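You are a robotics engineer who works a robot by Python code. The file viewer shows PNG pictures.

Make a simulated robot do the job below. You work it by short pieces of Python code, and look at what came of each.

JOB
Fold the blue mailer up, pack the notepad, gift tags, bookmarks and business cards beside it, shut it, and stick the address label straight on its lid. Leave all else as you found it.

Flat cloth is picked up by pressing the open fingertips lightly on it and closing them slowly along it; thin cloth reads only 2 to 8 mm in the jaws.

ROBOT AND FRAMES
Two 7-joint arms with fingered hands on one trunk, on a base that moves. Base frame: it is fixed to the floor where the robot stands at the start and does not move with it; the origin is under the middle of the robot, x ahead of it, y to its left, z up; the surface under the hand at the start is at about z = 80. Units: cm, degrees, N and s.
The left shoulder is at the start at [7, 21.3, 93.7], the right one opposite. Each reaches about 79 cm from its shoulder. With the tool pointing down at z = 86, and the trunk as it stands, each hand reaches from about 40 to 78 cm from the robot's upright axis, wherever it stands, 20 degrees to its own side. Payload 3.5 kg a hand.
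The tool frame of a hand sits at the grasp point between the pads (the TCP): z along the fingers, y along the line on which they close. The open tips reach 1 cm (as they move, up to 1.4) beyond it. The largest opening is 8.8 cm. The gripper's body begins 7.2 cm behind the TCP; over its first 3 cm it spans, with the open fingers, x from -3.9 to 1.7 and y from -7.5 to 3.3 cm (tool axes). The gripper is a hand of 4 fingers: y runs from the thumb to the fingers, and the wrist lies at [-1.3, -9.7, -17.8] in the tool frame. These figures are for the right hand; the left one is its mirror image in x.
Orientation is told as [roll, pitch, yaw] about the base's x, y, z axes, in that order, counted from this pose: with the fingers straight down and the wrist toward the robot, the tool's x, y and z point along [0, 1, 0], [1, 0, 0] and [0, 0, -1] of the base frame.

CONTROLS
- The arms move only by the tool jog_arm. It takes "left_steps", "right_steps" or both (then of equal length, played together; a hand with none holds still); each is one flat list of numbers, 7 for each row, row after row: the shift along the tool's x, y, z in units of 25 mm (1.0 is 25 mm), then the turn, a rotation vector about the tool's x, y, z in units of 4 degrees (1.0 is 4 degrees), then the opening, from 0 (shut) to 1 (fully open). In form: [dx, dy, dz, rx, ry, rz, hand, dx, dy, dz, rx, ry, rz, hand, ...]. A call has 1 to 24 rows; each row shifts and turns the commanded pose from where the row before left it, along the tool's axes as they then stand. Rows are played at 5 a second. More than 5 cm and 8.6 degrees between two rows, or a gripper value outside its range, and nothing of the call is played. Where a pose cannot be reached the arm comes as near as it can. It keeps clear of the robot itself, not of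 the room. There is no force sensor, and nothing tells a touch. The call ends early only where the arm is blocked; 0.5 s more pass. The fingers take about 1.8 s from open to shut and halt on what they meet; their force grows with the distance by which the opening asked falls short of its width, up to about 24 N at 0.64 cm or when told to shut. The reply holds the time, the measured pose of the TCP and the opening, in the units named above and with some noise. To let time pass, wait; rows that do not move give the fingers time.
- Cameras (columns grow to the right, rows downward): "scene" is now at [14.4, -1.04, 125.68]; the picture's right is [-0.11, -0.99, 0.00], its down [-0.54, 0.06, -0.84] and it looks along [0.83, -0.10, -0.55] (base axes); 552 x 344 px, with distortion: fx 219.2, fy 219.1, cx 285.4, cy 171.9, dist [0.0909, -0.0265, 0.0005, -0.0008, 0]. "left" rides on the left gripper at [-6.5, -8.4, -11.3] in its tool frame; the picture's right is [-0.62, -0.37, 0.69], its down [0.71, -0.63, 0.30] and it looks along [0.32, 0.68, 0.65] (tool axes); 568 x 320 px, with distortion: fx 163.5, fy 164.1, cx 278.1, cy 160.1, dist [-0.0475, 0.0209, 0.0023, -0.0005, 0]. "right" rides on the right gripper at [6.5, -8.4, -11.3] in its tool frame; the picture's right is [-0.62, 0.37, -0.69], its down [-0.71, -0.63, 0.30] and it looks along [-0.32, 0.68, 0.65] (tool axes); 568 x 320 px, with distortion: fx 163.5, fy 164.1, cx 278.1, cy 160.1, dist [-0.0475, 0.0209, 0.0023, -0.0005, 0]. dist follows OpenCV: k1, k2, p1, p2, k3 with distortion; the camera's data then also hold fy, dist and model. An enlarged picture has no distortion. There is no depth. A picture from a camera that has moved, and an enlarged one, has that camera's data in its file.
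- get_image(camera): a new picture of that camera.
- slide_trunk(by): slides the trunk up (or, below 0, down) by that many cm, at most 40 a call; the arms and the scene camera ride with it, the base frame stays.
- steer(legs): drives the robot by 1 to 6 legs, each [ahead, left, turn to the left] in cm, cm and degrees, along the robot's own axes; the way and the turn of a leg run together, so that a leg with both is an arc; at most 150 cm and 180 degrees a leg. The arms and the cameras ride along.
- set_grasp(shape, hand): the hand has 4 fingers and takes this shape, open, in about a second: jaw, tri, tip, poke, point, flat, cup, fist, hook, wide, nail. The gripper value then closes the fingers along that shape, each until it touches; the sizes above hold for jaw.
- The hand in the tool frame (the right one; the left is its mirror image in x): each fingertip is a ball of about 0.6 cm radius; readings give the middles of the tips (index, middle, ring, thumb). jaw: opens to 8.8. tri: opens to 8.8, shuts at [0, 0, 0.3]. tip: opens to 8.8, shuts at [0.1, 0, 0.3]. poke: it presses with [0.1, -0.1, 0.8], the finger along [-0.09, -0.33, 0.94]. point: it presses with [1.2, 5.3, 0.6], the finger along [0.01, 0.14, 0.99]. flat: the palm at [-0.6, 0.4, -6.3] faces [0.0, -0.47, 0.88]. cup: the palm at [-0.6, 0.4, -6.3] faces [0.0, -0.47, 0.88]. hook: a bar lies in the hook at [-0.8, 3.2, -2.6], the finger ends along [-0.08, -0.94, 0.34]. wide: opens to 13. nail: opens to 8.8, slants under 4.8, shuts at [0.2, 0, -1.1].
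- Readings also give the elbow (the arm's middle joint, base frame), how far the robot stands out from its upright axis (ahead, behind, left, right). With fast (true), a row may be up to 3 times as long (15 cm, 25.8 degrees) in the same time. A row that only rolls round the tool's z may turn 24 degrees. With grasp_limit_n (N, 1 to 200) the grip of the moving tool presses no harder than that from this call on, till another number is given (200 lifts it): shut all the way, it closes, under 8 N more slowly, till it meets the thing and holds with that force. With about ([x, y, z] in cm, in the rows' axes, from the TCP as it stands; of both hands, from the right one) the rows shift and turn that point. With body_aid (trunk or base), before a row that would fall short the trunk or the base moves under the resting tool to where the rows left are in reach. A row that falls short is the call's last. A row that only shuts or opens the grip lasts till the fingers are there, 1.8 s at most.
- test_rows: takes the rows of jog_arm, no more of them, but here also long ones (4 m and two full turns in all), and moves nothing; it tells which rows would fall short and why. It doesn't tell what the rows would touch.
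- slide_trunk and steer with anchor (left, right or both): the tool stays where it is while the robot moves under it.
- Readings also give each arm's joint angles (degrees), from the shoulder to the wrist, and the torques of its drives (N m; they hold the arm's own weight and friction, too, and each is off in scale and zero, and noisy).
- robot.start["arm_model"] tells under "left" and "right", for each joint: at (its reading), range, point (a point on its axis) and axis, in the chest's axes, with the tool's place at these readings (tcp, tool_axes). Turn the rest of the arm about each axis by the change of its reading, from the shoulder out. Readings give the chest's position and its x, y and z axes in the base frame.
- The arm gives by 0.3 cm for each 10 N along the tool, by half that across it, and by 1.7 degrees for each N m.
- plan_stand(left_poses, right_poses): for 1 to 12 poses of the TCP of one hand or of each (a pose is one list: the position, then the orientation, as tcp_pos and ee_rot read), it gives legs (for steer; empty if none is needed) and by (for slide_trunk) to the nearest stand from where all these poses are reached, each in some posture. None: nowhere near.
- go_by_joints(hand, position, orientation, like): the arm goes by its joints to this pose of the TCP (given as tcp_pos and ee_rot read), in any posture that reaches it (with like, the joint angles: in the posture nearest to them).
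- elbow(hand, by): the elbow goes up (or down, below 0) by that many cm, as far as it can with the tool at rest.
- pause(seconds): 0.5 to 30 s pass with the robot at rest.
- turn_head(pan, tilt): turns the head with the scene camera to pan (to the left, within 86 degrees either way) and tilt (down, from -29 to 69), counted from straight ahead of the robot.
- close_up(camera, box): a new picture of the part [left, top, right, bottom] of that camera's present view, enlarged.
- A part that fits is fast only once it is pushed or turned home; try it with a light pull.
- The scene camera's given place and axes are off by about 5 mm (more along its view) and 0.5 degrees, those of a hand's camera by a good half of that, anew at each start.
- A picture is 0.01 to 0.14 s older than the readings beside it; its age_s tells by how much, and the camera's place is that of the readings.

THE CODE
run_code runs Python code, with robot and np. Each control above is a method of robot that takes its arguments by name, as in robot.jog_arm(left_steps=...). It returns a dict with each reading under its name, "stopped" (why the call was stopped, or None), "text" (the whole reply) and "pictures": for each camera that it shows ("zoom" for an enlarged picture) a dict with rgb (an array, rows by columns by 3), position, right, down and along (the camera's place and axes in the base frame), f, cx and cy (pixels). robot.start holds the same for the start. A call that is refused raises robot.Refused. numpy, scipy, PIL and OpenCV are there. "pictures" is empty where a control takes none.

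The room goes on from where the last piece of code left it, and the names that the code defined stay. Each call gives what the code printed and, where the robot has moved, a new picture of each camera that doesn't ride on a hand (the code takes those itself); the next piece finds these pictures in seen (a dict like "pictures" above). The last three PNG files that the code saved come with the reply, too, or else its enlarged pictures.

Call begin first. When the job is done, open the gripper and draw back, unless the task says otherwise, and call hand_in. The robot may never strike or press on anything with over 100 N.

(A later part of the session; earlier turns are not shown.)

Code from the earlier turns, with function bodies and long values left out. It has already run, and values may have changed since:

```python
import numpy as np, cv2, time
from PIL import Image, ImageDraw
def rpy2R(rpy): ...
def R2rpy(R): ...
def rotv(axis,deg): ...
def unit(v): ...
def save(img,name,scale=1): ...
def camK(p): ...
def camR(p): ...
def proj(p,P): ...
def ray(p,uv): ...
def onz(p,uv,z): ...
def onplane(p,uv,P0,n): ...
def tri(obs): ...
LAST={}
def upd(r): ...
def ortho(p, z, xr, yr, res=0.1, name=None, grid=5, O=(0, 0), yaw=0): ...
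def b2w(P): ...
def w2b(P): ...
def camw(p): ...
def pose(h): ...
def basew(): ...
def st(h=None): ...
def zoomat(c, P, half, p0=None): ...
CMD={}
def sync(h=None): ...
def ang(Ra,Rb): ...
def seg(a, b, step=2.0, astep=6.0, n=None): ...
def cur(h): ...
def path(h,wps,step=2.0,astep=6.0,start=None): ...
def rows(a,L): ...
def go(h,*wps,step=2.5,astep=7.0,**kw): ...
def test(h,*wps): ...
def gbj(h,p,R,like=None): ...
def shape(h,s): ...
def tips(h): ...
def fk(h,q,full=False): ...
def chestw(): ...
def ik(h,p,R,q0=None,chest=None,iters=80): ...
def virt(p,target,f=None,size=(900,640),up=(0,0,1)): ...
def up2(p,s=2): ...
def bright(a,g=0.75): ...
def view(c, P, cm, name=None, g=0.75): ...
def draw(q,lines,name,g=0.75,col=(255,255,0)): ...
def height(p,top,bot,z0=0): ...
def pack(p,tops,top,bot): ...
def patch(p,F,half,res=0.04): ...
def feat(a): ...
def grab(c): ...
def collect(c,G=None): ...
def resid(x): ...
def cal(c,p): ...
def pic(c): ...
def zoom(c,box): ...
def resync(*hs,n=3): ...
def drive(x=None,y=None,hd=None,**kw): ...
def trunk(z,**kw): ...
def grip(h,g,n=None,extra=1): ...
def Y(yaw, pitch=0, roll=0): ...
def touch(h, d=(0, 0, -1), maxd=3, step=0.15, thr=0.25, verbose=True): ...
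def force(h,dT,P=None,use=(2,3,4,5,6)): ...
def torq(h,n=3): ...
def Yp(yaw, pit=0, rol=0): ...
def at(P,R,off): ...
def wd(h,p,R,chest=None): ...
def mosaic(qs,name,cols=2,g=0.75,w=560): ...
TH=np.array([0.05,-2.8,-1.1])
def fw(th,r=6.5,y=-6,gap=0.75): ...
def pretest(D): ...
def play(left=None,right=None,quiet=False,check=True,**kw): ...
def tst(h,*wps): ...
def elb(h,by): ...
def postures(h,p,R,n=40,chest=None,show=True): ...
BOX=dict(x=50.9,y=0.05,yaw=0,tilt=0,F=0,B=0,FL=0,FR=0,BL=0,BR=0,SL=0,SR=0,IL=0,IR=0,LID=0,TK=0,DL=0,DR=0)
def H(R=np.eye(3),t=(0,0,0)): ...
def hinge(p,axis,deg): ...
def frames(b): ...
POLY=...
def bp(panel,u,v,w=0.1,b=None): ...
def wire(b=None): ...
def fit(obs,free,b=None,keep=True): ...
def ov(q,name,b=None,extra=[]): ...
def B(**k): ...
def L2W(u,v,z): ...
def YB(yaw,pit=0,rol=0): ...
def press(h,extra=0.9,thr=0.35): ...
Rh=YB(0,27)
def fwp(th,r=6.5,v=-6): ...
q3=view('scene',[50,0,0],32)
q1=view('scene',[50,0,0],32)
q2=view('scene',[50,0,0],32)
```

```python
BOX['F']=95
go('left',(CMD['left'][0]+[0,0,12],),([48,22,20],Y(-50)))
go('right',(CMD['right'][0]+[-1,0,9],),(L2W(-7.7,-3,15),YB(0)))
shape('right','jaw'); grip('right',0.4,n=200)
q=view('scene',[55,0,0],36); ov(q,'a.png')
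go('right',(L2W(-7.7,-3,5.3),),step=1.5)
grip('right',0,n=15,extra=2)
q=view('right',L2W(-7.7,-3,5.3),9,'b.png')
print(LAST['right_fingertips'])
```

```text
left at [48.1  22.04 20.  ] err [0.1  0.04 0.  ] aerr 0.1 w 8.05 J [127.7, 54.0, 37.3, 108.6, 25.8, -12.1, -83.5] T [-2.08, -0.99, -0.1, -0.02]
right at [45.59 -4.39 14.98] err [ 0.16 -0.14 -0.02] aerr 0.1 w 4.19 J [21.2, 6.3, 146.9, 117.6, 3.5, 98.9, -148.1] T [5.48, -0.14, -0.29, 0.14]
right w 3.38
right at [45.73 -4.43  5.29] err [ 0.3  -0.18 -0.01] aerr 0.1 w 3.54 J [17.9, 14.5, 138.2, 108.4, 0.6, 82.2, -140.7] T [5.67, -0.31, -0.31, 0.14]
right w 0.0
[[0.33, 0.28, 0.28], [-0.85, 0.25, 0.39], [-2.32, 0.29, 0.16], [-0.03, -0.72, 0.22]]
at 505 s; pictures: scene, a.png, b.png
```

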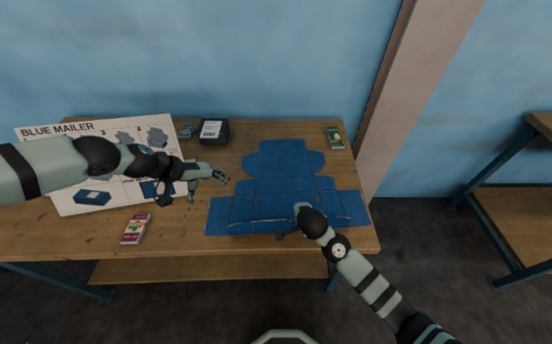

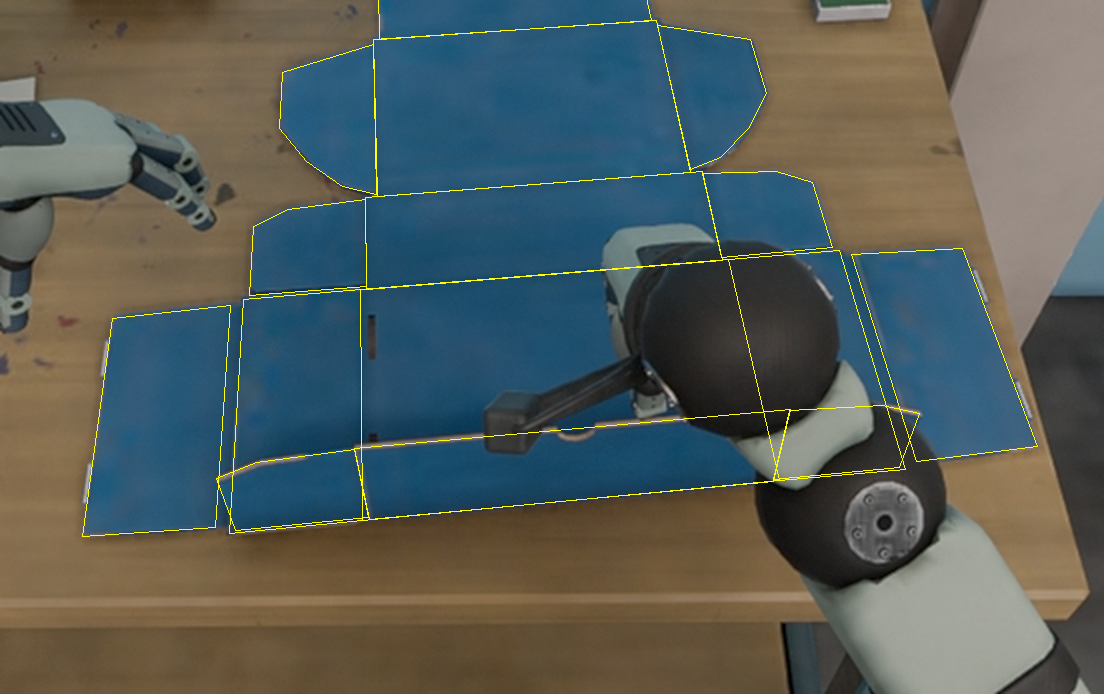

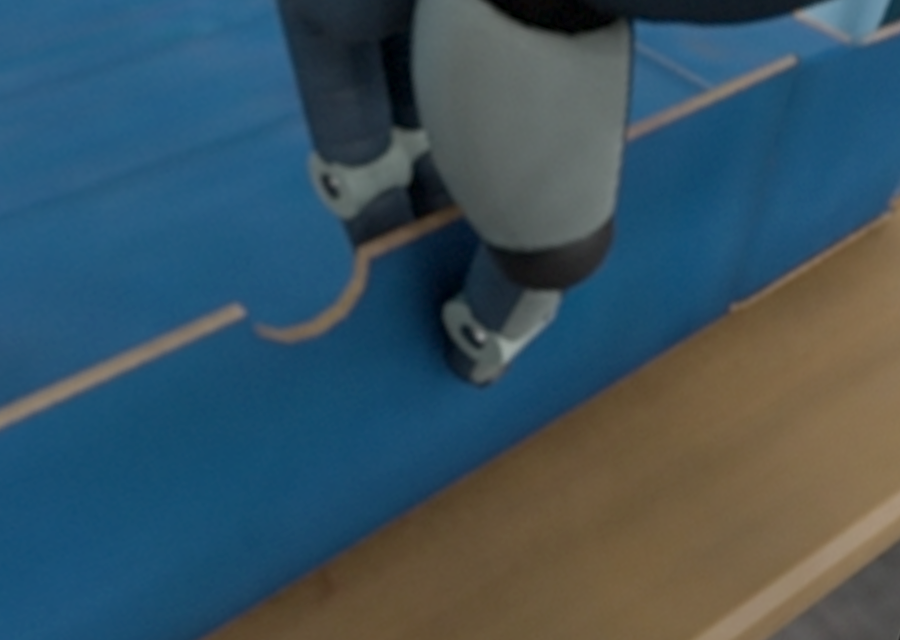

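```python
def carry(h,x,y,yaw,dz=0,n=None):
    b0=dict(BOX); p,R,g=cur(h); c0=np.array([b0['x'],b0['y'],0]); c1=np.array([x,y,0.]); dy=yaw-b0['yaw']
    n=n or int(max(np.linalg.norm(c1-c0)/0.6,abs(dy)/1.5,2)); L=[]
    for k in range(1,n+1):
        s=k/n; Q=rotv([0,0,1],dy*s); L.append((c0+(c1-c0)*s+Q@(p-c0)+[0,0,dz*s],Q@R,g))
    return L
st('right')
play(right=carry('right',46,-5,-5,0.3)); BOX.update(x=46,y=-5,yaw=-5)
st('right')
q=view('scene',[52,-5,0],40); ov(q,'a.png')
```

```text
right [45.74 -4.4   5.31] [-0.2  0.   6.2] jaw w 0.0 J [17.8, 14.4, 138.3, 108.4, 0.7, 82.2, -140.8] elb [ 16. -27.  15.]
t 503.6 base [-1.76 -0.13  0.2 ] chest [-1.7 -0.1 42.1] stopped None
right at [38.22 -7.48  5.58] err [ 0.15 -0.17 -0.02] aerr 0.6 w 0.0 J [23.1, 31.3, 118.1, 124.0, -5.6, 92.7, -115.8] T [5.26, -0.39, -0.13, 0.07]
right [38.22 -7.48  5.58] [-0.3  0.  -4.5] jaw w 0.0 J [23.1, 31.3, 118.1, 124.0, -5.6, 92.7, -115.8] elb [ 17. -35.  18.]
t 510.5 base [-1.76 -0.13  0.2 ] chest [-1.7 -0.1 42.1] stopped None
at 512 s; pictures: scene, a.png
```

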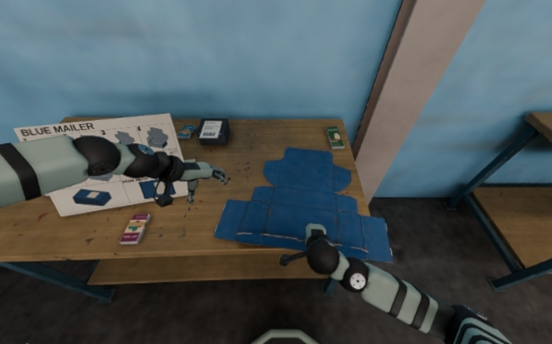

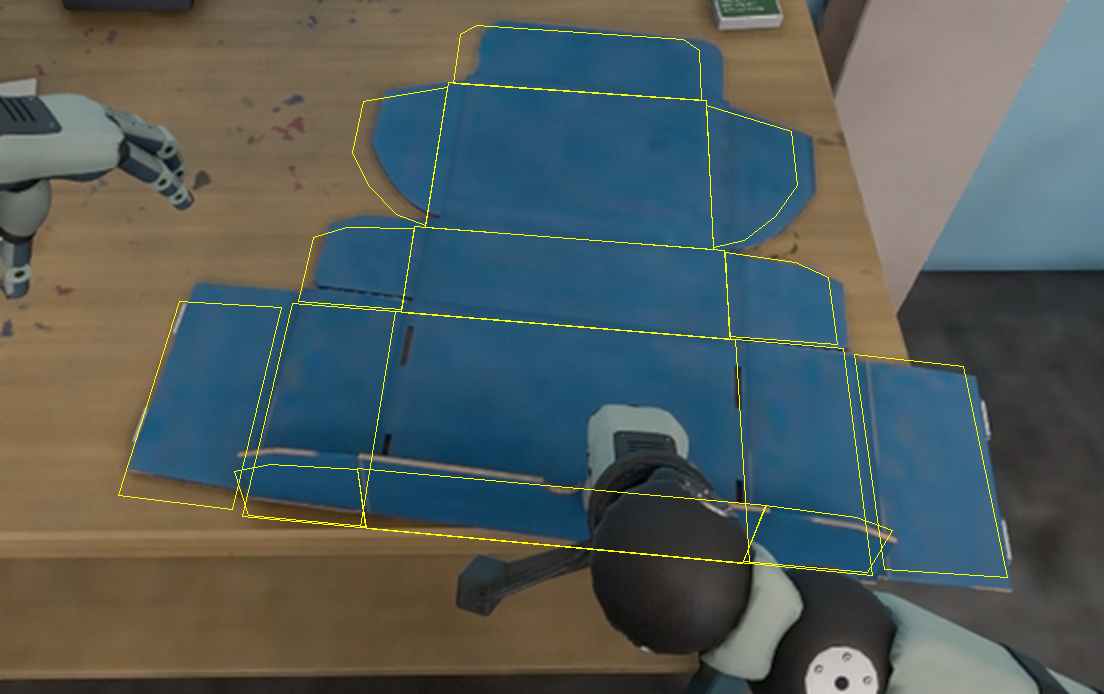

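```python
play(right=carry('right',44.8,-11.5,-23,-0.3)); BOX.update(x=44.8,y=-11.5,yaw=-23)
grip('right',0.4)
go('right',(CMD['right'][0]+[0,0,6],),step=1.5); st('right')
q=view('scene',[52,-12,0],42); ov(q,'a.png')
```

```text
right at [ 36.77 -11.5    5.3 ] err [ 0.23 -0.25 -0.  ] aerr 0.3 w 0.0 J [29.1, 36.6, 109.0, 126.4, -7.3, 103.0, -94.8] T [4.33, -0.26, 0.06, 0.23]
right w 3.55
right at [ 36.69 -11.57  11.17] err [ 0.15 -0.32 -0.13] aerr 0.2 w 3.58 J [30.4, 34.5, 115.2, 133.7, -11.2, 113.3, -104.2] T [4.2, -0.16, -0.06, 0.09]
right [ 36.69 -11.57  11.17] [ -0.1  -0.2 -22.9] jaw w 3.58 J [30.4, 34.5, 115.2, 133.7, -11.2, 113.3, -104.2] elb [ 19. -36.  20.]
t 521.1 base [-1.76 -0.13  0.2 ] chest [-1.7 -0.1 42.1] stopped None
at 523 s; pictures: scene, a.png
```

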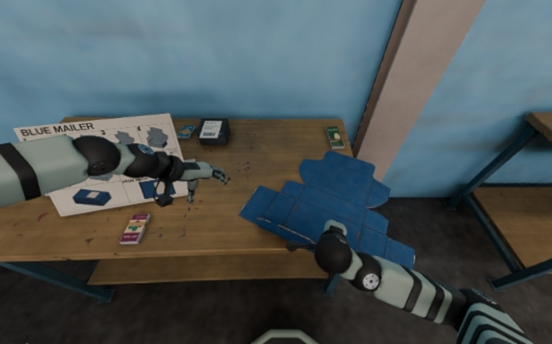

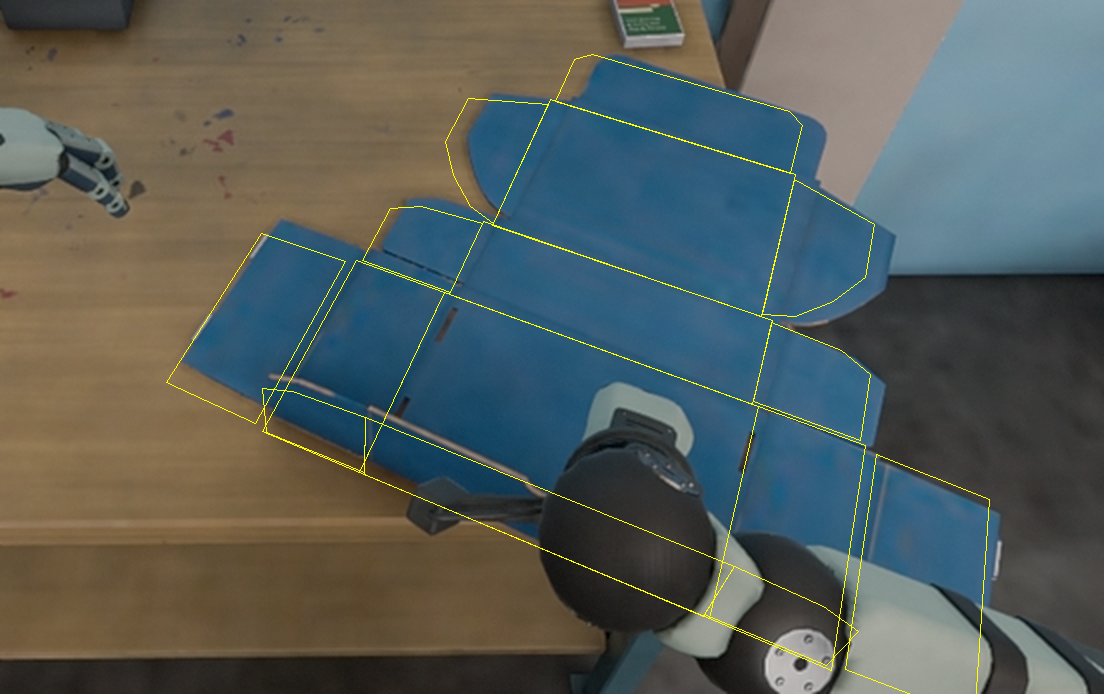

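```python
fit([(q,'IL',-7.55,28.95,(182,360)),(q,'IL',7.55,28.95,(281,220)),(q,'IR',7.55,-28.95,(999,513)),(q,'F',-16,12.2,(369,408)),(q,'DR',29,-18.45,(896,236)),(q,'DL',29,18.45,(489,94))],['x','y','yaw','F'])
lib9=r'''
def _line(a,b,ra,rb,n):
    return [(np.array(a)*(1-s)+np.array(b)*s,ra*(1-s)+rb*s) for s in np.linspace(0,1,n)]
def handspheres(h,ft=None):
    sg=1 if h=='right' else -1; ft=np.array(ft if ft is not None else LAST[h+'_fingertips'],float)*[sg,1,1]
    S=[]
    MCP=[(1.1,2.5,-6.6),(-0.9,2.7,-6.8),(-2.9,2.1,-7.0)]
    for m,t,nm in zip(MCP,ft[:3],('index','middle','ring')):
        m=np.array(m); d=t-m; L=np.linalg.norm(d); k=np.sqrt(max(7.4**2-L*L,0))/2*0.85
        n=unit(np.cross([1,0,0],d))*-1; mid=m+d*0.5+n*k
        if L<4.5: mid=m+np.array([0,-0.2,3.6]); mid2=t+np.array([0,0.6,1.4]); S+=[(c,r,nm) for c,r in _line(m,mid,.8,.7,4)+_line(mid,mid2,.7,.65,3)+_line(mid2,t,.65,.62,2)]
        else: S+=[(c,r,nm) for c,r in _line(m,mid,.8,.7,4)+_line(mid,t,.7,.62,4)]
    m=np.array([0.2,-2.4,-8.0]); t=ft[3]; d=t-m; L=np.linalg.norm(d); k=np.sqrt(max(9.0**2-L*L,0))/2*.8
    mid=m+d*.55+unit(np.cross([1,0,0],d))*k
    S+=[(c,r,'thumb') for c,r in _line(m,mid,1.3,1.0,4)+_line(mid,t,.8,.62,5)]
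    for x in(0.6,-1.0,-2.6): S+=[(c,r,'palm') for c,r in _line((x,1.7,-7.2),(x*.8-.2,-3,-10.2),1.3,1.7,4)]
    S+=[(c,r,'wrist') for c,r in _line((-1.3,-5.6,-12.4),(-1.3,-9.7,-17.8),3.4,4.3,3)]
    S+=[(np.array([7.0,-9.2,-12.2]),1.9,'cam'),(np.array([4.5,-8,-12.5]),1.2,'cam'),(np.array([5.5,-9.5,-15]),1.2,'cam')]
    return [(np.array(c)*[sg,1,1],r,nm) for c,r,nm in S]
def _pd(P,poly):
    # distance from 2d points to polygon (0 inside)
    poly=np.array(poly,float); a=poly; b=np.roll(poly,-1,0); ab=b-a
    t=np.clip(((P[:,None]-a)*ab).sum(-1)/(ab*ab).sum(-1),0,1); d=np.linalg.norm(P[:,None]-a-t[...,None]*ab,axis=-1).min(1)
    ins=np.array([cv2.pointPolygonTest(poly.astype(np.float32),(float(x),float(y)),False)>=0 for x,y in P])
    return np.where(ins,0,d)
def clear(h,p,R,b=None,ft=None,lim=1.0,skip=()):
    S=handspheres(h,ft); C=np.array([p+R@c for c,r,n in S]); rr=np.array([r for c,r,n in S]); nm=[n for c,r,n in S]
    f=frames(b or BOX); out={}
    for k,poly in POLY.items():
        if k in skip: continue
        Q=(C-f[k][:3,3])@f[k][:3,:3]; d=np.hypot(_pd(Q[:,:2],poly),Q[:,2]-0.1)-0.1-rr
        for n in set(nm):
            m=min(x for x,y in zip(d,nm) if y==n)
            if m<lim: out[k+':'+n]=round(float(m),1)
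    dx=np.maximum(38.7-C[:,0],0); dy=np.maximum(-30.5-C[:,1],0); dz=np.maximum(C[:,2],0)
    d=np.sqrt(dx**2+dy**2+dz**2)-rr
    for n in set(nm):
        m=min(x for x,y in zip(d,nm) if y==n)
        if m<lim: out['table:'+n]=round(float(m),1)
    return out
def drawhand(q,h,name):
    I=Image.fromarray(bright(q['rgb'])); d=ImageDraw.Draw(I); p,R=pose(h)
    for c,r,n in handspheres(h):
        C=p+R@c; u,v=proj(q,C)[0]; s=r*q['f']/((C-q['position'])@q['along']); d.ellipse([u-s,v-s,u+s,v+s],outline=(255,255,0))
    I.save(name)
def RZY(z,y):
    z=unit(z); y=unit(np.array(y,float)-z*np.dot(y,z)); return np.c_[np.cross(y,z),y,z]
def ppose(panel,u,v,w,z,y,b=None):
    T=frames(b or BOX)[panel]; return (T@[u,v,w,1])[:3], T[:3,:3]@RZY(z,y)
'''
open('lib9.py','w').write(lib9); exec(lib9)
drawhand(view('scene',pose('left')[0]+[-3,5,8],18),'left','a.png')
ch=(np.array([3,-15,36.]),np.eye(3))
for th in (0,45,90,125):
    p,R=ppose('LID',24,-14.5,0.1,(0,1,0),(0,0,-1),B(B=th)); print(th,p,wd('right',p,R,ch[0]),clear('right',p,R,B(B=th)))
    postures('right',p,R,n=20,chest=ch)
```

```text
{'x': 45.21, 'y': -12.06, 'yaw': -25.76, 'F': 91.16} res [2.  1.5 0.6 0.5 1.7 2.9]
0 [ 60.52 -35.55   0.1 ] 51.48562076391596 {}
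[ 47.  -1. -99.  43.  83.  95. -40.] m 1 elb [ 32. -39.  16.]
[  46.  -12. -124.   64.  -43.  103. -145.] m 11 elb [ 32. -32.  17.]
[ 49. -11. -94.  60.  56. 103. -69.] m 12 elb [ 32. -34.  17.]
[  50.   -7. -127.   52.  -72.  101. -171.] m 1 elb [ 34. -35.  18.]
[ 44.  43. 131.  60.  55. -18.  25.] m 16 elb [ 27. -55.  21.]
[ 52.  48. 111.  65.  40. -26.  37.] m 36 elb [ 28. -56.  23.]
[ 67.  50.  78.  69.  16. -31.  56.] m 67 elb [ 29. -57.  27.]
[ 80.  46.  47.  70. -11. -32.  76.] m 68 elb [ 31. -56.  30.]
[ 87.  34.  15.  64. -43. -24. 101.] m 41 elb [ 35. -52.  32.]
45 [ 56.36 -33.54  11.27] 38.23991876066969 {}
[  34.  -22. -142.  103.  -83.  113.  161.] m 1 elb [ 27. -27.  14.]
[ 34.  68. 122. 111.  11.   9.  15.] m 25 elb [ 19. -63.  26.]
[ 72.  70.  74. 111.  -6.   8.  24.] m 33 elb [ 22. -63.  31.]
[  85.  -22.  -38.  103.   83.  113. -119.] m 1 elb [ 38. -27.  31.]
[ 91.  65.  48. 110. -15.   9.  29.] m 34 elb [ 24. -62.  34.]
[102.  59.  31. 110. -24.  10.  33.] m 34 elb [ 26. -61.  37.]
[111.  42.   6. 108. -44.  15.  44.] m 36 elb [ 31. -56.  41.]
90 [ 46.29 -28.68  15.9 ] 29.5979948612875 {}
[ -10.  -14. -145.  129.   67.   14.  -71.] m 2 elb [  7. -31.   7.]
[160. 134. -16. 131.  -8.   8. -57.] m 10 elb [  5. -57.  15.]
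[  2.  64. 128. 131. -35.  10. -52.] m 13 elb [ 12. -62.  21.]
[ 26.  68.  97. 130. -47.  11. -50.] m 14 elb [ 16. -63.  24.]
[ 43.  68.  77. 130. -55.  12. -49.] m 14 elb [ 19. -63.  26.]
[ 57.  66.  59. 130. -62.  13. -48.] m 14 elb [ 21. -62.  27.]
[ 75.  58.  34. 129. -76.  16. -46.] m 8 elb [ 26. -60.  29.]
125 [ 38.13 -24.74  13.04] 32.802124471465476 {}
[ -24.  -20. -145.  121.   72.  -18. -120.] m 2 elb [  1. -28.   9.]
[ 149.  144.  -23.  124.  -12.  -27. -101.] m 3 elb [ -0. -53.  13.]
[156. 135. -37. 123. -28. -26. -97.] m 12 elb [  3. -56.  15.]
[  7.  56.  99. 122. -60. -21. -90.] m 22 elb [ 13. -59.  17.]
[ 36.  52.  60. 119. -83. -15. -86.] m 1 elb [ 20. -58.  19.]
at 525 s; pictures: a.png
```

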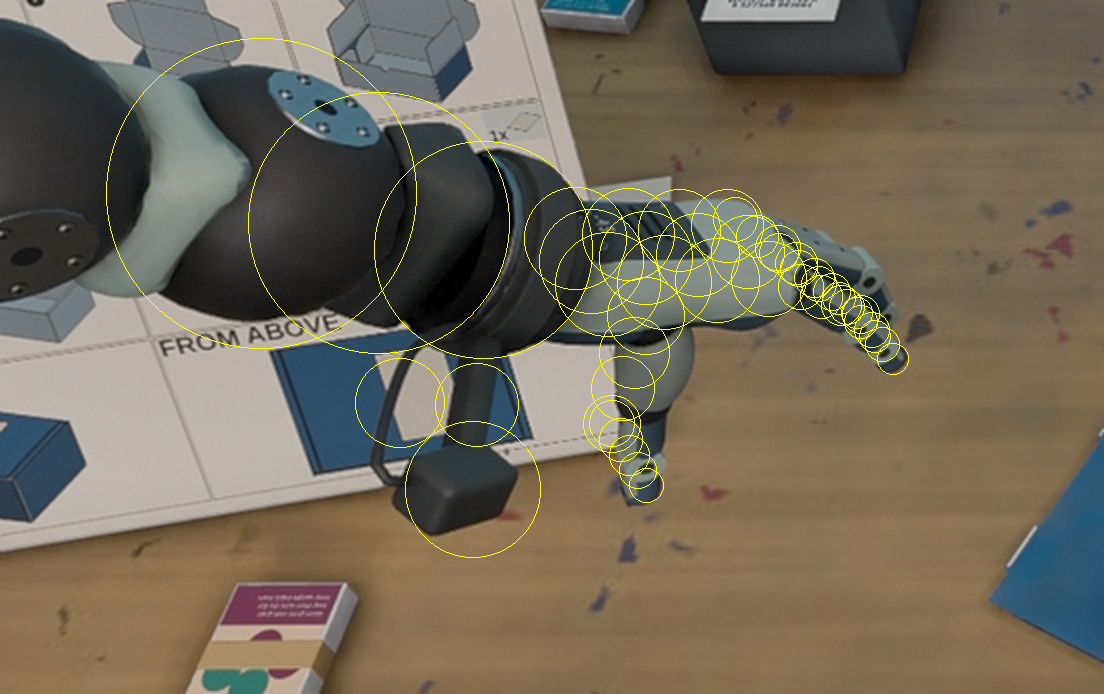

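```python
go('right',([40,-15,20],Y(0)),([48,-28,22],Y(10)))
drive(x=3,y=-15,hd=0); trunk(37)
upd(robot.turn_head(pan=0,tilt=48))
q=view('scene',[52,-15,0],42); ov(q,'a.png')
Ph,Rh_=L2W(0.5,-1,1.7),YB(-45)
print(clear('left',Ph,Rh_,B(B=96,LID=16)))
go('left',(Ph+[0,0,14],Rh_),(Ph,))
press('left',0.9)
MF=np.array([-0.9,2.45,0.3])
def fork(th,u=21.5,v=-13.6,w=-0.62,lag=0.85):
    p,_=ppose('LID',u,v,w,(0,1,0),(0,0,-1),B(B=th,LID=0)); _,R=ppose('LID',u,v,w,(0,1,0),(0,0,-1),B(B=th*lag,LID=0))
    return at(p,R,MF),R
p,R=fork(0,v=-22,w=-1.5); print(p,wd('right',p,R))
for th in(0,30,60,100): print(th,clear('right',*fork(th),B(B=th)))
postures('right',p+[0,0,6],R,n=12); st()
```

```text
Traceback (most recent call last):
  File "code54", line 2, in <module>
    go('right',([40,-15,20],Y(0)),([48,-28,22],Y(10)))
    ~~^^^^^^^^^^^^^^^^^^^^^^^^^^^^^^^^^^^^^^^^^^^^^^^^
RuntimeError: NOT MOVED: right hand would fall short: row 6, 7, 8, 9, 10, 11, 12 (row 6: joint 3, 6, 7 at its end (1 is at the shoulder); short by 1.2 cm and 1.0 degrees; another posture of the arm reaches the last pose; with body_aid the robot looks for a place from which the rows are in reach) (of 12)
at 527 s; pictures: scene
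```

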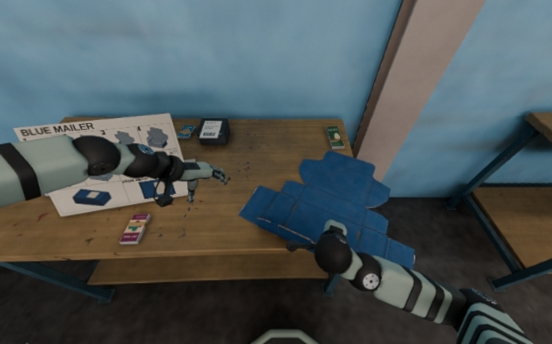

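```python
go('right',([41,-14,17],))
gbj('right',[50,-30,22],Y(10),like=[130,50,40,115,40,10,-40]); resync('right')
drive(x=3,y=-15,hd=0); trunk(37)
upd(robot.turn_head(pan=0,tilt=48))
q=view('scene',[52,-15,0],42); ov(q,'a.png')
Ph,Rh_=L2W(0.5,-1,1.7),YB(-45)
print(clear('left',Ph,Rh_,B(B=96,LID=16)))
go('left',(Ph+[0,0,14],Rh_),(Ph,))
press('left',0.9)
MF=np.array([-0.9,2.45,0.3])
def fork(th,u=21.5,v=-13.6,w=-0.62,lag=0.85):
    p,_=ppose('LID',u,v,w,(0,1,0),(0,0,-1),B(B=th,LID=0)); _,R=ppose('LID',u,v,w,(0,1,0),(0,0,-1),B(B=th*lag,LID=0))
    return at(p,R,MF),R
p,R=fork(0,v=-22,w=-1.5); print(p,wd('right',p,R))
for th in(0,30,60,100): print(th,clear('right',*fork(th),B(B=th)))
postures('right',p+[0,0,6],R,n=12); st()
```

```text
Traceback (most recent call last):
  File "code55", line 2, in <module>
    go('right',([41,-14,17],))
    ~~^^^^^^^^^^^^^^^^^^^^^^^^
RuntimeError: NOT MOVED: right hand would fall short: row 3 (row 3: joint 6 at its end (1 is at the shoulder); short by 0.5 cm and 0.0 degrees; another posture of the arm reaches the last pose; with body_aid the robot looks for a place from which the rows are in reach) (of 4)
at 530 s; pictures: scene
```

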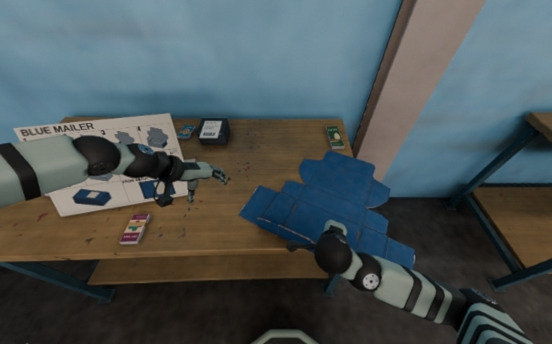

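```python
elb('right',20)
print(tst('right',([44,-16,18],Y(-5)),([50,-30,20],Y(10))))
```

```text
right [ 36.69 -11.57  11.17] [ -0.1  -0.2 -22.9] jaw w 3.58 J [62.1, 35.6, 73.9, 133.0, -51.7, 115.4, -111.2] elb [ 27. -36.  29.]
t 533.3 base [-1.76 -0.13  0.2 ] chest [-1.6 -0.1 42.1] stopped None
(False, 'right hand would fall short: row 6, 7, 8, 9, 10, 11, 12 (row 6: joint 3, 7 at its end (1 is at the shoulder); short by 1.3 cm and 2.0 degrees; another posture of the arm reaches the last pose; with body_aid the robot looks for a place from which the rows are in reach) (of 12)')
at 534 s; pictures: scene
```

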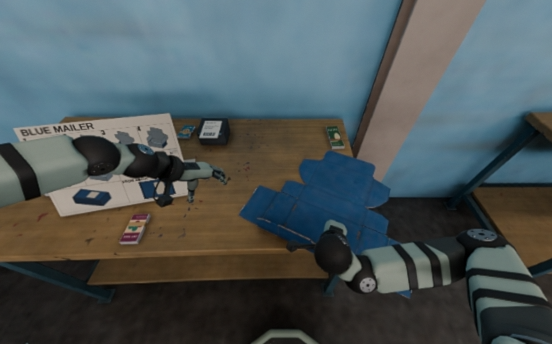

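```python
trunk(52)
gbj('right',[52,-32,30],Y(10),like=[130,50,40,115,40,10,-40]); resync('right')
drive(x=3,y=-15,hd=0); trunk(37)
upd(robot.turn_head(pan=0,tilt=48))
q=view('scene',[52,-15,0],42); ov(q,'a.png')
Ph,Rh_=L2W(0.5,-1,1.7),YB(-45)
print(clear('left',Ph,Rh_,B(B=96,LID=16)))
go('left',(Ph+[0,0,14],Rh_),(Ph,))
press('left',0.9)
MF=np.array([-0.9,2.45,0.3])
def fork(th,u=21.5,v=-13.6,w=-0.62,lag=0.85):
    p,_=ppose('LID',u,v,w,(0,1,0),(0,0,-1),B(B=th,LID=0)); _,R=ppose('LID',u,v,w,(0,1,0),(0,0,-1),B(B=th*lag,LID=0))
    return at(p,R,MF),R
p,R=fork(0,v=-22,w=-1.5); print(p,wd('right',p,R))
for th in(0,30,60,100): print(th,clear('right',*fork(th),B(B=th)))
postures('right',p+[0,0,6],R,n=12); st()
```

```text
right [ 51.99 -32.02  29.98] [ 0.   0.  10.1] jaw w 3.58 J [140.0, 55.0, 31.3, 105.4, 37.6, -0.4, -53.7] elb [ 19. -45.  60.]
t 544.1 base [-1.76 -0.13  0.2 ] chest [-1.6 -0.3 47.5] stopped None
base [  2.68 -14.99  -0.2 ] None
{'base:middle': 0.6, 'base:thumb': 0.8, 'base:ring': 0.8, 'base:index': 0.6, 'table:middle': 0.8, 'table:index': 0.8}
left at [ 45.25 -13.35   1.54] err [ 0.03 -0.17 -0.16] aerr 0.5 w 8.05 J [101.8, 23.2, 43.7, 108.9, 10.7, 7.6, -83.2] T [-0.88, -0.88, -0.06, 0.02]
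left press [ 45.34 -13.27   1.03] F+ [ 0.14  1.82 15.31] tipz [0.94 0.8  1.15 0.83]
[ 55.69 -41.88   0.95] 50.03391079820507
0 {'DR:middle': -0.1, 'DR:ring': -0.2, 'DR:index': -0.0}
30 {'DR:middle': -0.1, 'DR:ring': -0.3, 'DR:index': 0.1}
60 {'DR:middle': -0.1, 'DR:ring': -0.4, 'DR:index': 0.2}
100 {'DR:middle': -0.1, 'DR:ring': -0.5, 'DR:index': 0.3}
[ 74.  68.  78.  84.  23. -34.  54.] m 60 elb [ 23. -62.  32.]
[ 84.  67.  63.  85.  14. -35.  59.] m 59 elb [ 24. -62.  34.]
[ 99.  61.  34.  85.  -7. -35.  72.] m 59 elb [ 26. -61.  37.]
[104.  54.  19.  84. -23. -33.  81.] m 60 elb [ 28. -60.  39.]
[105.  46.   4.  82. -41. -29.  92.] m 43 elb [ 31. -57.  40.]
left [ 45.34 -13.27   1.03] [  0.5  -1.7 -70.5] jaw w 7.93 J [100.2, 23.8, 43.1, 108.3, 8.0, 8.4, -85.4] elb [37. 16. 40.]
right [ 56.41 -46.7   19.33] [ 0.   0.  10.1] jaw w 3.58 J [140.0, 54.8, 31.2, 105.2, 37.5, -0.6, -53.6] elb [ 23. -59.  49.]
t 569.4 base [  2.68 -14.98  -0.2 ] chest [  2.9 -14.9  36.8] stopped None
at 570 s; pictures: scene, a.png
```

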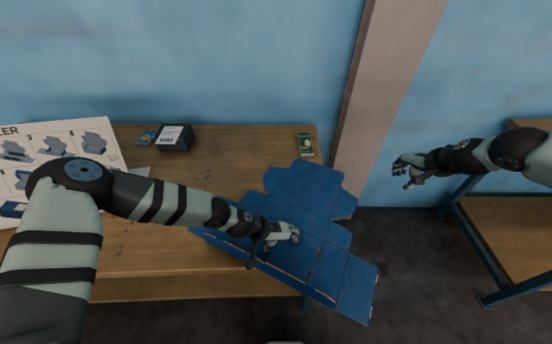

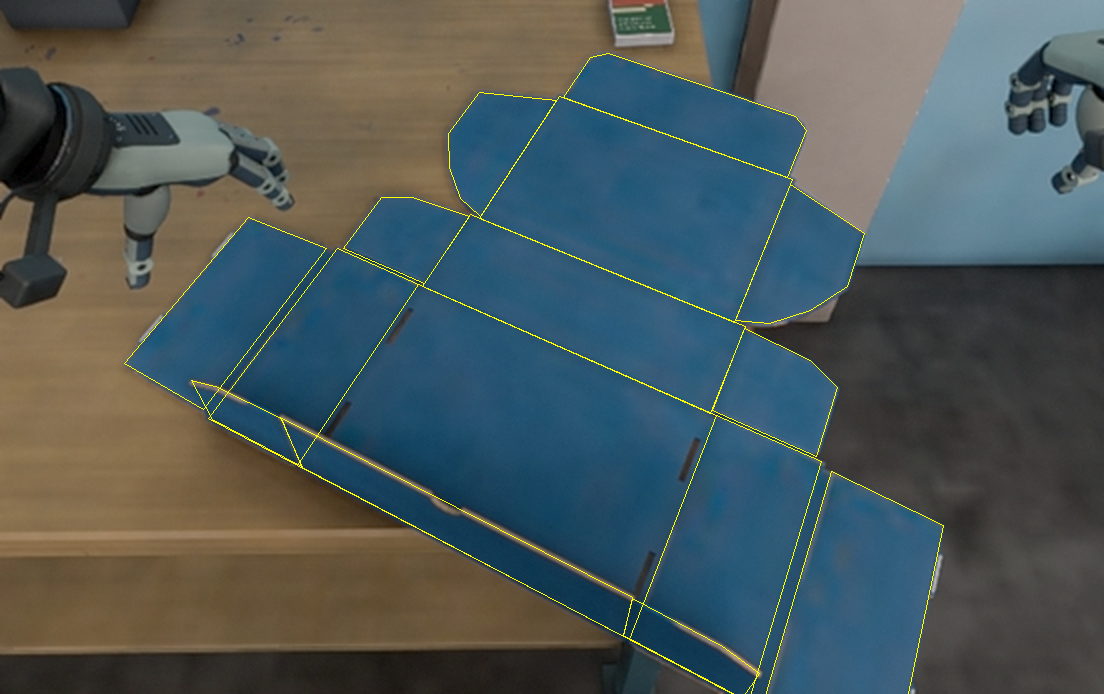

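```python
print('pillar',onz(q,[(832,322)],-80),'wall',onz(q,[(1000,266)],-80))
p,R=fork(0,v=-24,w=-1.5)
gbj('right',p+[0,0,10],R,like=[74,68,78,84,23,-34,54]); resync('right')
W=[fork(0,v=-24,w=-1.6),fork(0,w=-1.6)]+[fork(t) for t in range(0,101,5)]
print(tst('right',*W))
go('right',*W[:2],step=1.5)
q=view('scene',pose('right')[0],20,'a.png'); q=view('right',pose('right')[0],9,'b.png')
print(tips('right'))
```

```text
pillar [[100.92 -63.7  -80.  ]] wall [[112.47 -96.19 -80.  ]]
code58:4: UserWarning: Gimbal lock detected. Setting third angle to zero since it is not possible to uniquely determine all angles.
  gbj('right',p+[0,0,10],R,like=[74,68,78,84,23,-34,54]); resync('right')
right [ 54.85 -43.68  10.95] [163.   89.7  47. ] jaw w 3.58 J [88.4, 72.9, 68.5, 89.4, 25.0, -36.1, 56.5] elb [ 21. -64.  34.]
t 575.1 base [  2.68 -14.98  -0.2 ] chest [  2.7 -15.   36. ] stopped None
(True, 'every row is in reach (of 24)')
right at [ 59.21 -34.11   0.74] err [-0.13  0.2  -0.11] aerr 0.2 w 3.58 J [72.8, 51.8, 68.3, 76.3, 8.3, -28.2, 62.4] T [-0.09, -0.67, -0.16, 0.03]
[[ 59.74 -34.02  -1.68]
 [ 58.54 -33.45  -1.62]
 [ 57.15 -33.15  -1.56]
 [ 59.33 -33.86   3.16]]
at 585 s; pictures: scene, a.png, b.png
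```

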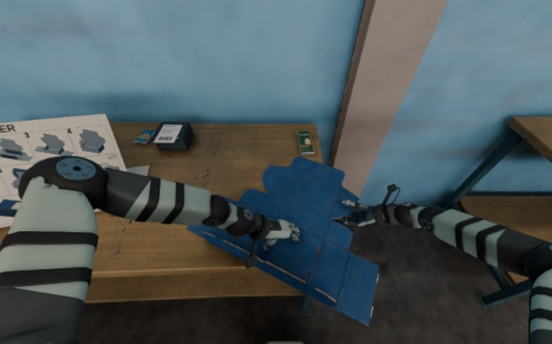

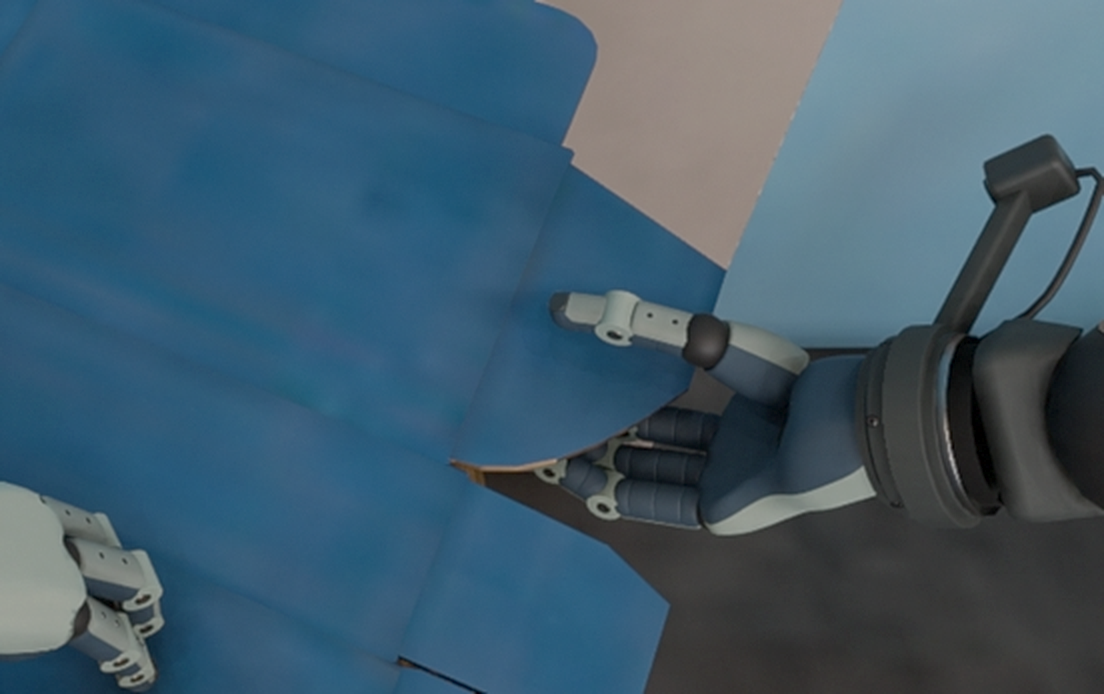

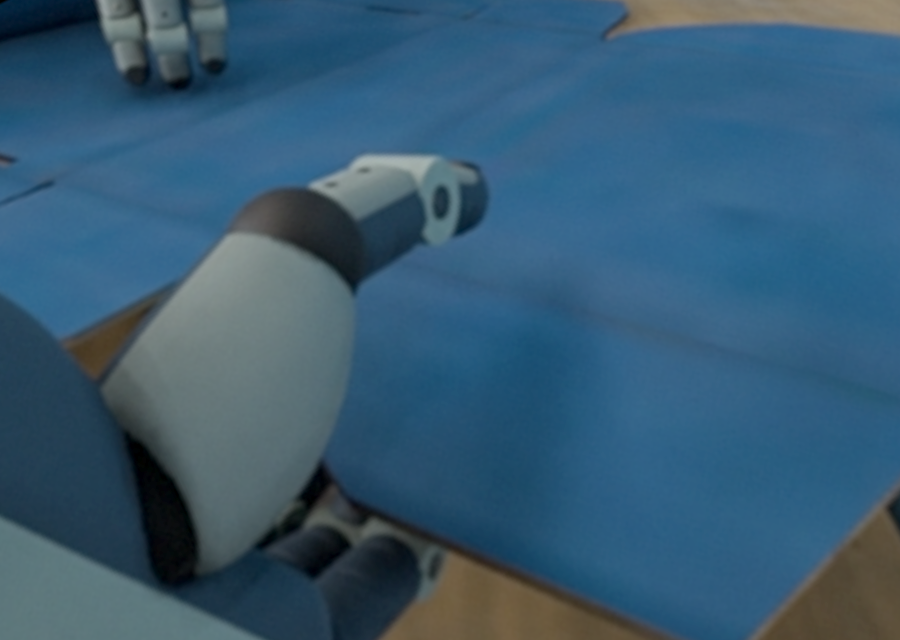

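```python
go('right',*[fork(t,v=-13.6+1.3*min(1,max(0,(t-10)/20))) for t in range(0,51,5)],step=1)
q=view('scene',[52,-15,6],36); ov(q,'a.png',B(B=44,LID=14))
view('right',pose('right')[0],12,'b.png'); st('right')
```

```text
right at [ 54.38 -30.48  12.07] err [-0.05  0.02 -0.17] aerr 0.3 w 3.61 J [79.5, 68.6, 66.3, 117.7, -5.4, 15.2, 27.5] T [3.63, -0.98, -0.53, 0.04]
right [ 54.38 -30.48  12.07] [ 89.6  47.4 -26.2] jaw w 3.61 J [79.5, 68.6, 66.3, 117.7, -5.4, 15.2, 27.5] elb [ 22. -63.  32.]
t 592.1 base [  2.68 -14.98  -0.2 ] chest [  2.7 -15.   35.9] stopped None
at 595 s; pictures: scene, a.png, b.png
```

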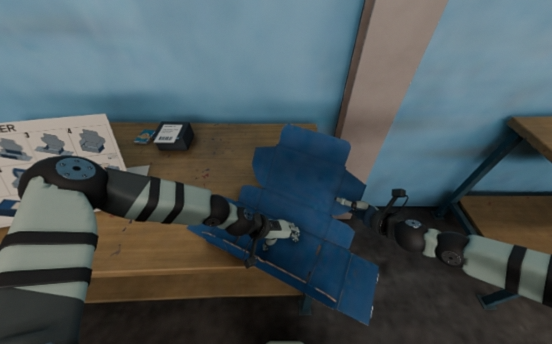

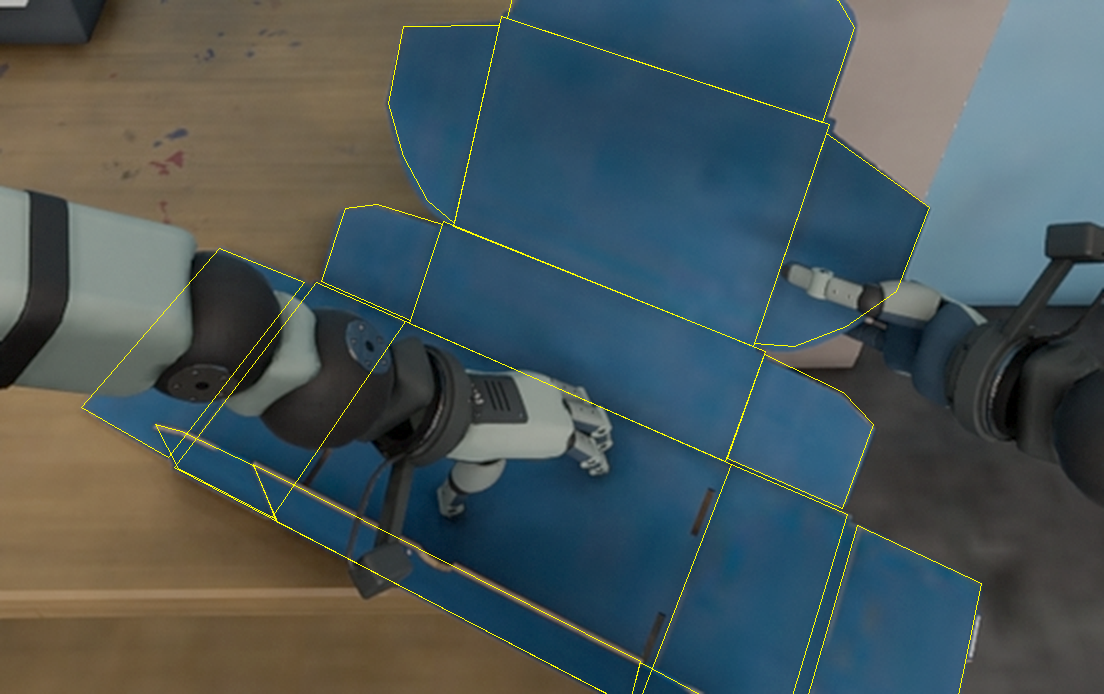

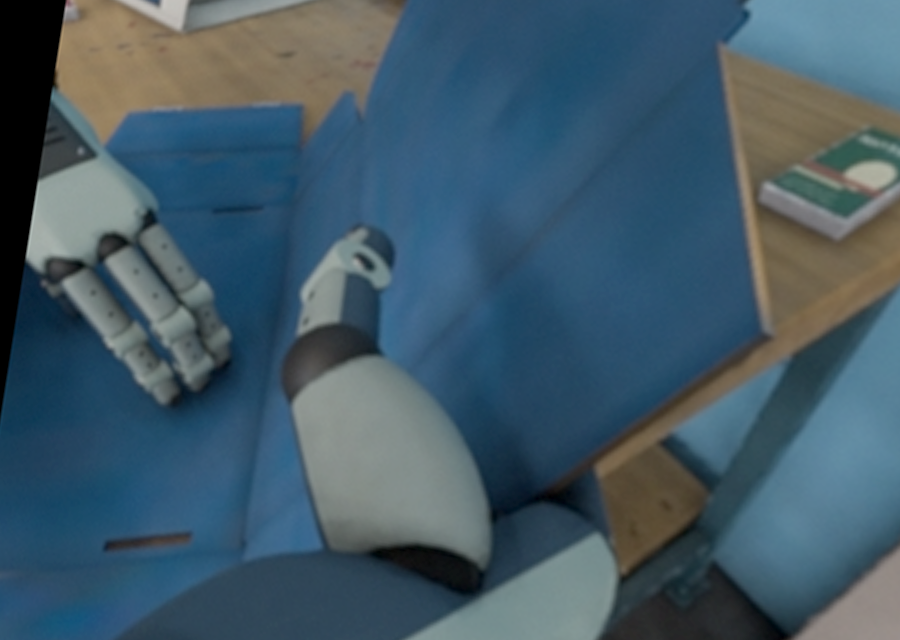

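```python
go('right',*[fork(t,v=-12.3) for t in range(55,101,5)],step=1)
q=view('scene',[50,-15,8],36); ov(q,'a.png',B(B=94,LID=14))
go('right',*[fork(t,v=-12.3) for t in range(95,54,-5)],step=1)
q=view('scene',[50,-15,8],36); ov(q,'b.png',B(B=60,LID=0)); st('right')
```

```text
right at [ 43.5  -25.27  14.54] err [-0.05 -0.02  0.11] aerr 0.3 w 3.52 J [48.9, 60.1, 61.4, 133.1, -66.6, 16.9, -54.4] T [4.22, -0.14, -0.43, 0.07]
right at [ 53.39 -30.    12.91] err [-0.08  0.04 -0.01] aerr 0.4 w 3.54 J [78.5, 69.3, 65.1, 120.2, -9.5, 17.6, 21.9] T [1.74, -0.92, -0.08, -0.09]
right [ 53.39 -30.    12.91] [ 89.7  43.6 -25.8] jaw w 3.54 J [78.5, 69.3, 65.1, 120.2, -9.5, 17.6, 21.9] elb [ 22. -63.  32.]
t 608.0 base [  2.68 -14.98  -0.2 ] chest [  2.8 -14.9  36.2] stopped None
at 609 s; pictures: scene, a.png, b.png
```

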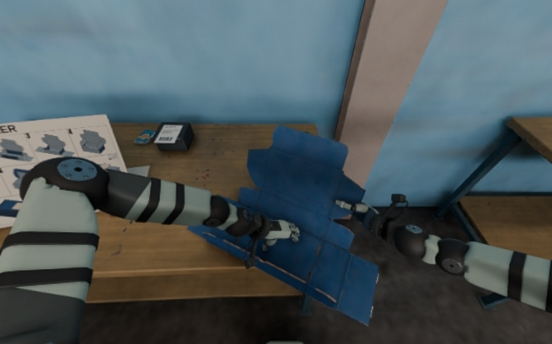

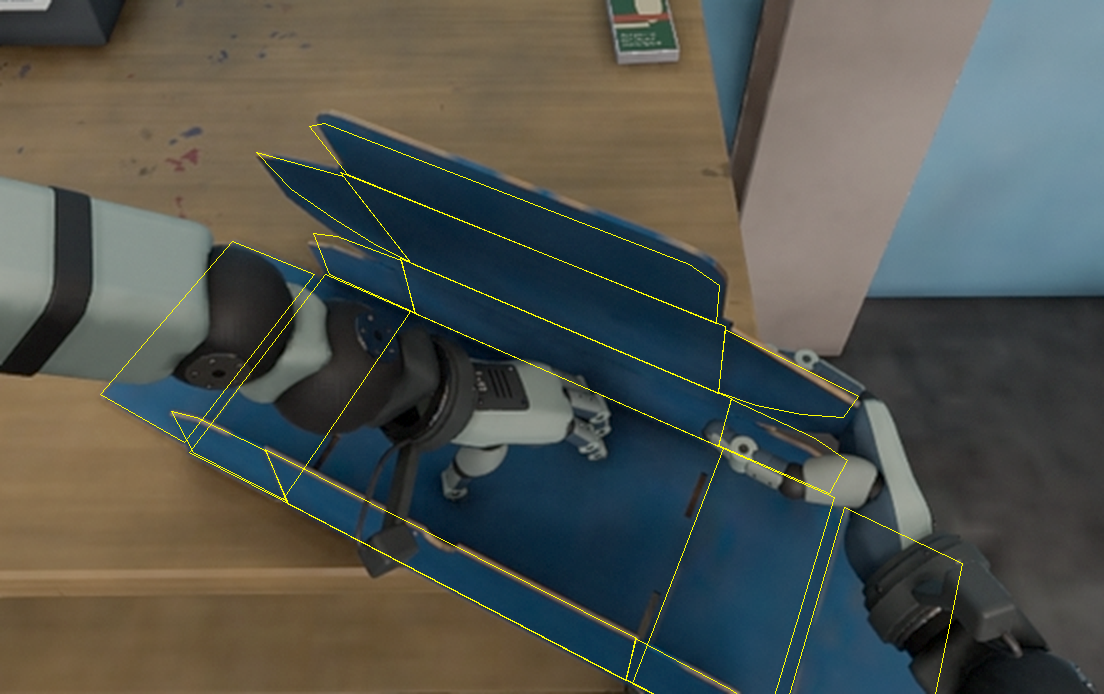

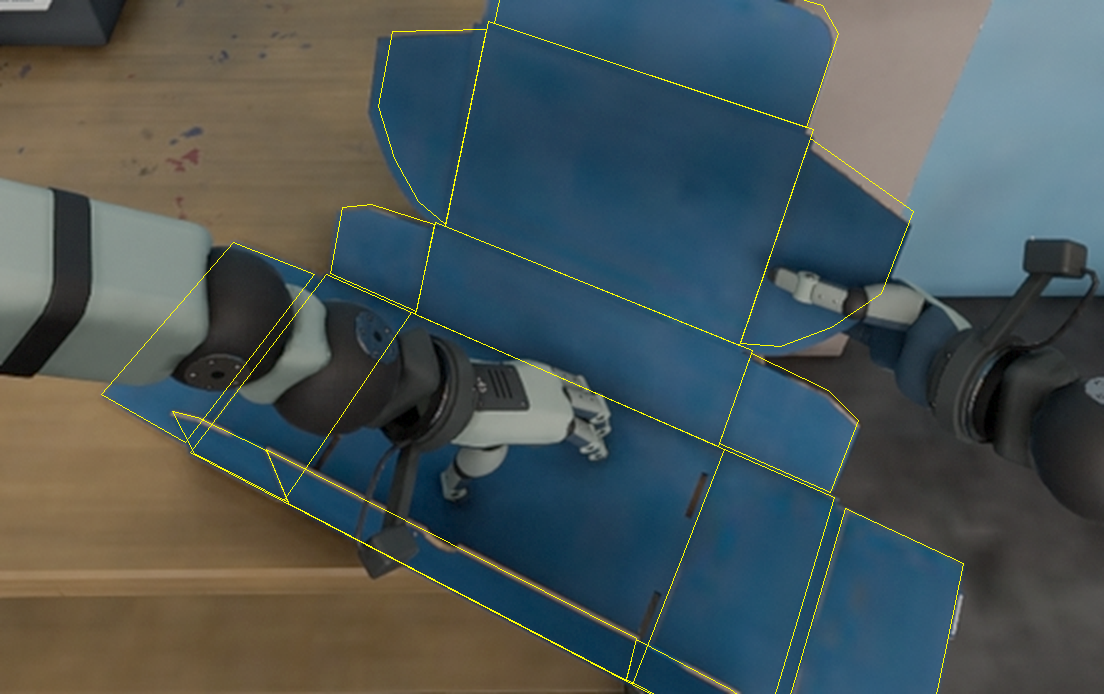

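```python
BOX.update(B=60,LID=2)
Ph,Rh_=L2W(-1.5,23,1.7),YB(-80)
print(clear('left',Ph,Rh_,B(B=127,LID=12),lim=2), wd('left',Ph,Rh_))
go('left',(CMD['left'][0]+[0,0,9],),(Ph+[0,0,9],Rh_),(Ph,))
press('left',1.2)
W=[fork(t,v=-12.3,lag=0.8) for t in range(60,133,4)]
print(tst('right',*W)); print(clear('right',*W[-1],B(B=127,LID=10),lim=2))
st()
```

```text
{'BL:ring': 1.9, 'SL:middle': 0.6, 'SL:ring': 0.8, 'SL:index': 0.6, 'IL:thumb': 0.9, 'table:middle': 0.8, 'table:thumb': 1.1, 'table:ring': 1.0, 'table:index': 0.8} 52.29914318552553
left at [53.94  9.34  1.53] err [ 0.09  0.04 -0.17] aerr 0.2 w 8.07 J [102.1, 31.4, 26.4, 67.9, 4.3, -57.6, -127.6] T [-3.52, -0.48, -0.31, 0.05]
left press [54.1   9.28  1.02] F+ [-2.15  2.46 22.46] tipz [0.92 0.98 1.14 0.77]
(True, 'every row is in reach (of 19)')
{'LID:middle': 0.2, 'LID:ring': 0.6, 'LID:index': 0.8, 'FR:thumb': 1.6, 'FR:wrist': 1.8, 'DR:middle': -0.4, 'DR:palm': 0.1, 'DR:ring': -0.7, 'DR:index': 0.5}
left [54.1   9.28  1.02] [   0.7   -1.6 -105.9] jaw w 7.94 J [99.7, 31.6, 27.6, 65.1, 2.7, -59.2, -127.7] elb [35. 21. 38.]
right [ 53.43 -30.03  12.87] [ 89.7  43.3 -25.8] jaw w 3.54 J [78.9, 69.4, 65.2, 120.3, -9.1, 17.6, 22.1] elb [ 22. -63.  32.]
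t 621.9 base [  2.68 -14.98  -0.2 ] chest [  2.5 -14.9  35.8] stopped None
at 623 s; pictures: scene
```

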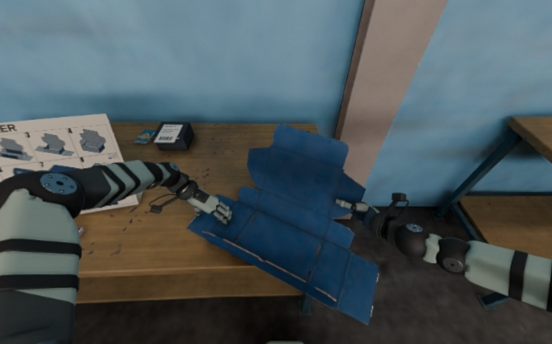

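```python
def fk2(t): return fork(t,v=-12.3,lag=0.85-0.12*min(1,max(0,(t-60)/60)),w=-0.62-0.3*min(1,max(0,(t-60)/60)))
go('right',*[fk2(t) for t in range(60,113,4)],step=1)
q=view('scene',[47,-13,8],36); ov(q,'a.png',B(B=109,LID=9)); st('right')
```

```text
right at [ 41.3  -24.34  13.93] err [-0.05 -0.15 -0.04] aerr 0.3 w 3.54 J [45.7, 58.2, 59.8, 136.2, -70.5, 16.5, -59.4] T [4.7, -0.16, -0.55, 0.09]
right [ 41.3  -24.34  13.93] [ 90.    6.6 -25.5] jaw w 3.54 J [45.7, 58.2, 59.8, 136.2, -70.5, 16.5, -59.4] elb [ 21. -60.  23.]
t 628.5 base [  2.68 -14.98  -0.2 ] chest [  2.5 -14.8  35.9] stopped None
at 630 s; pictures: scene, a.png
```

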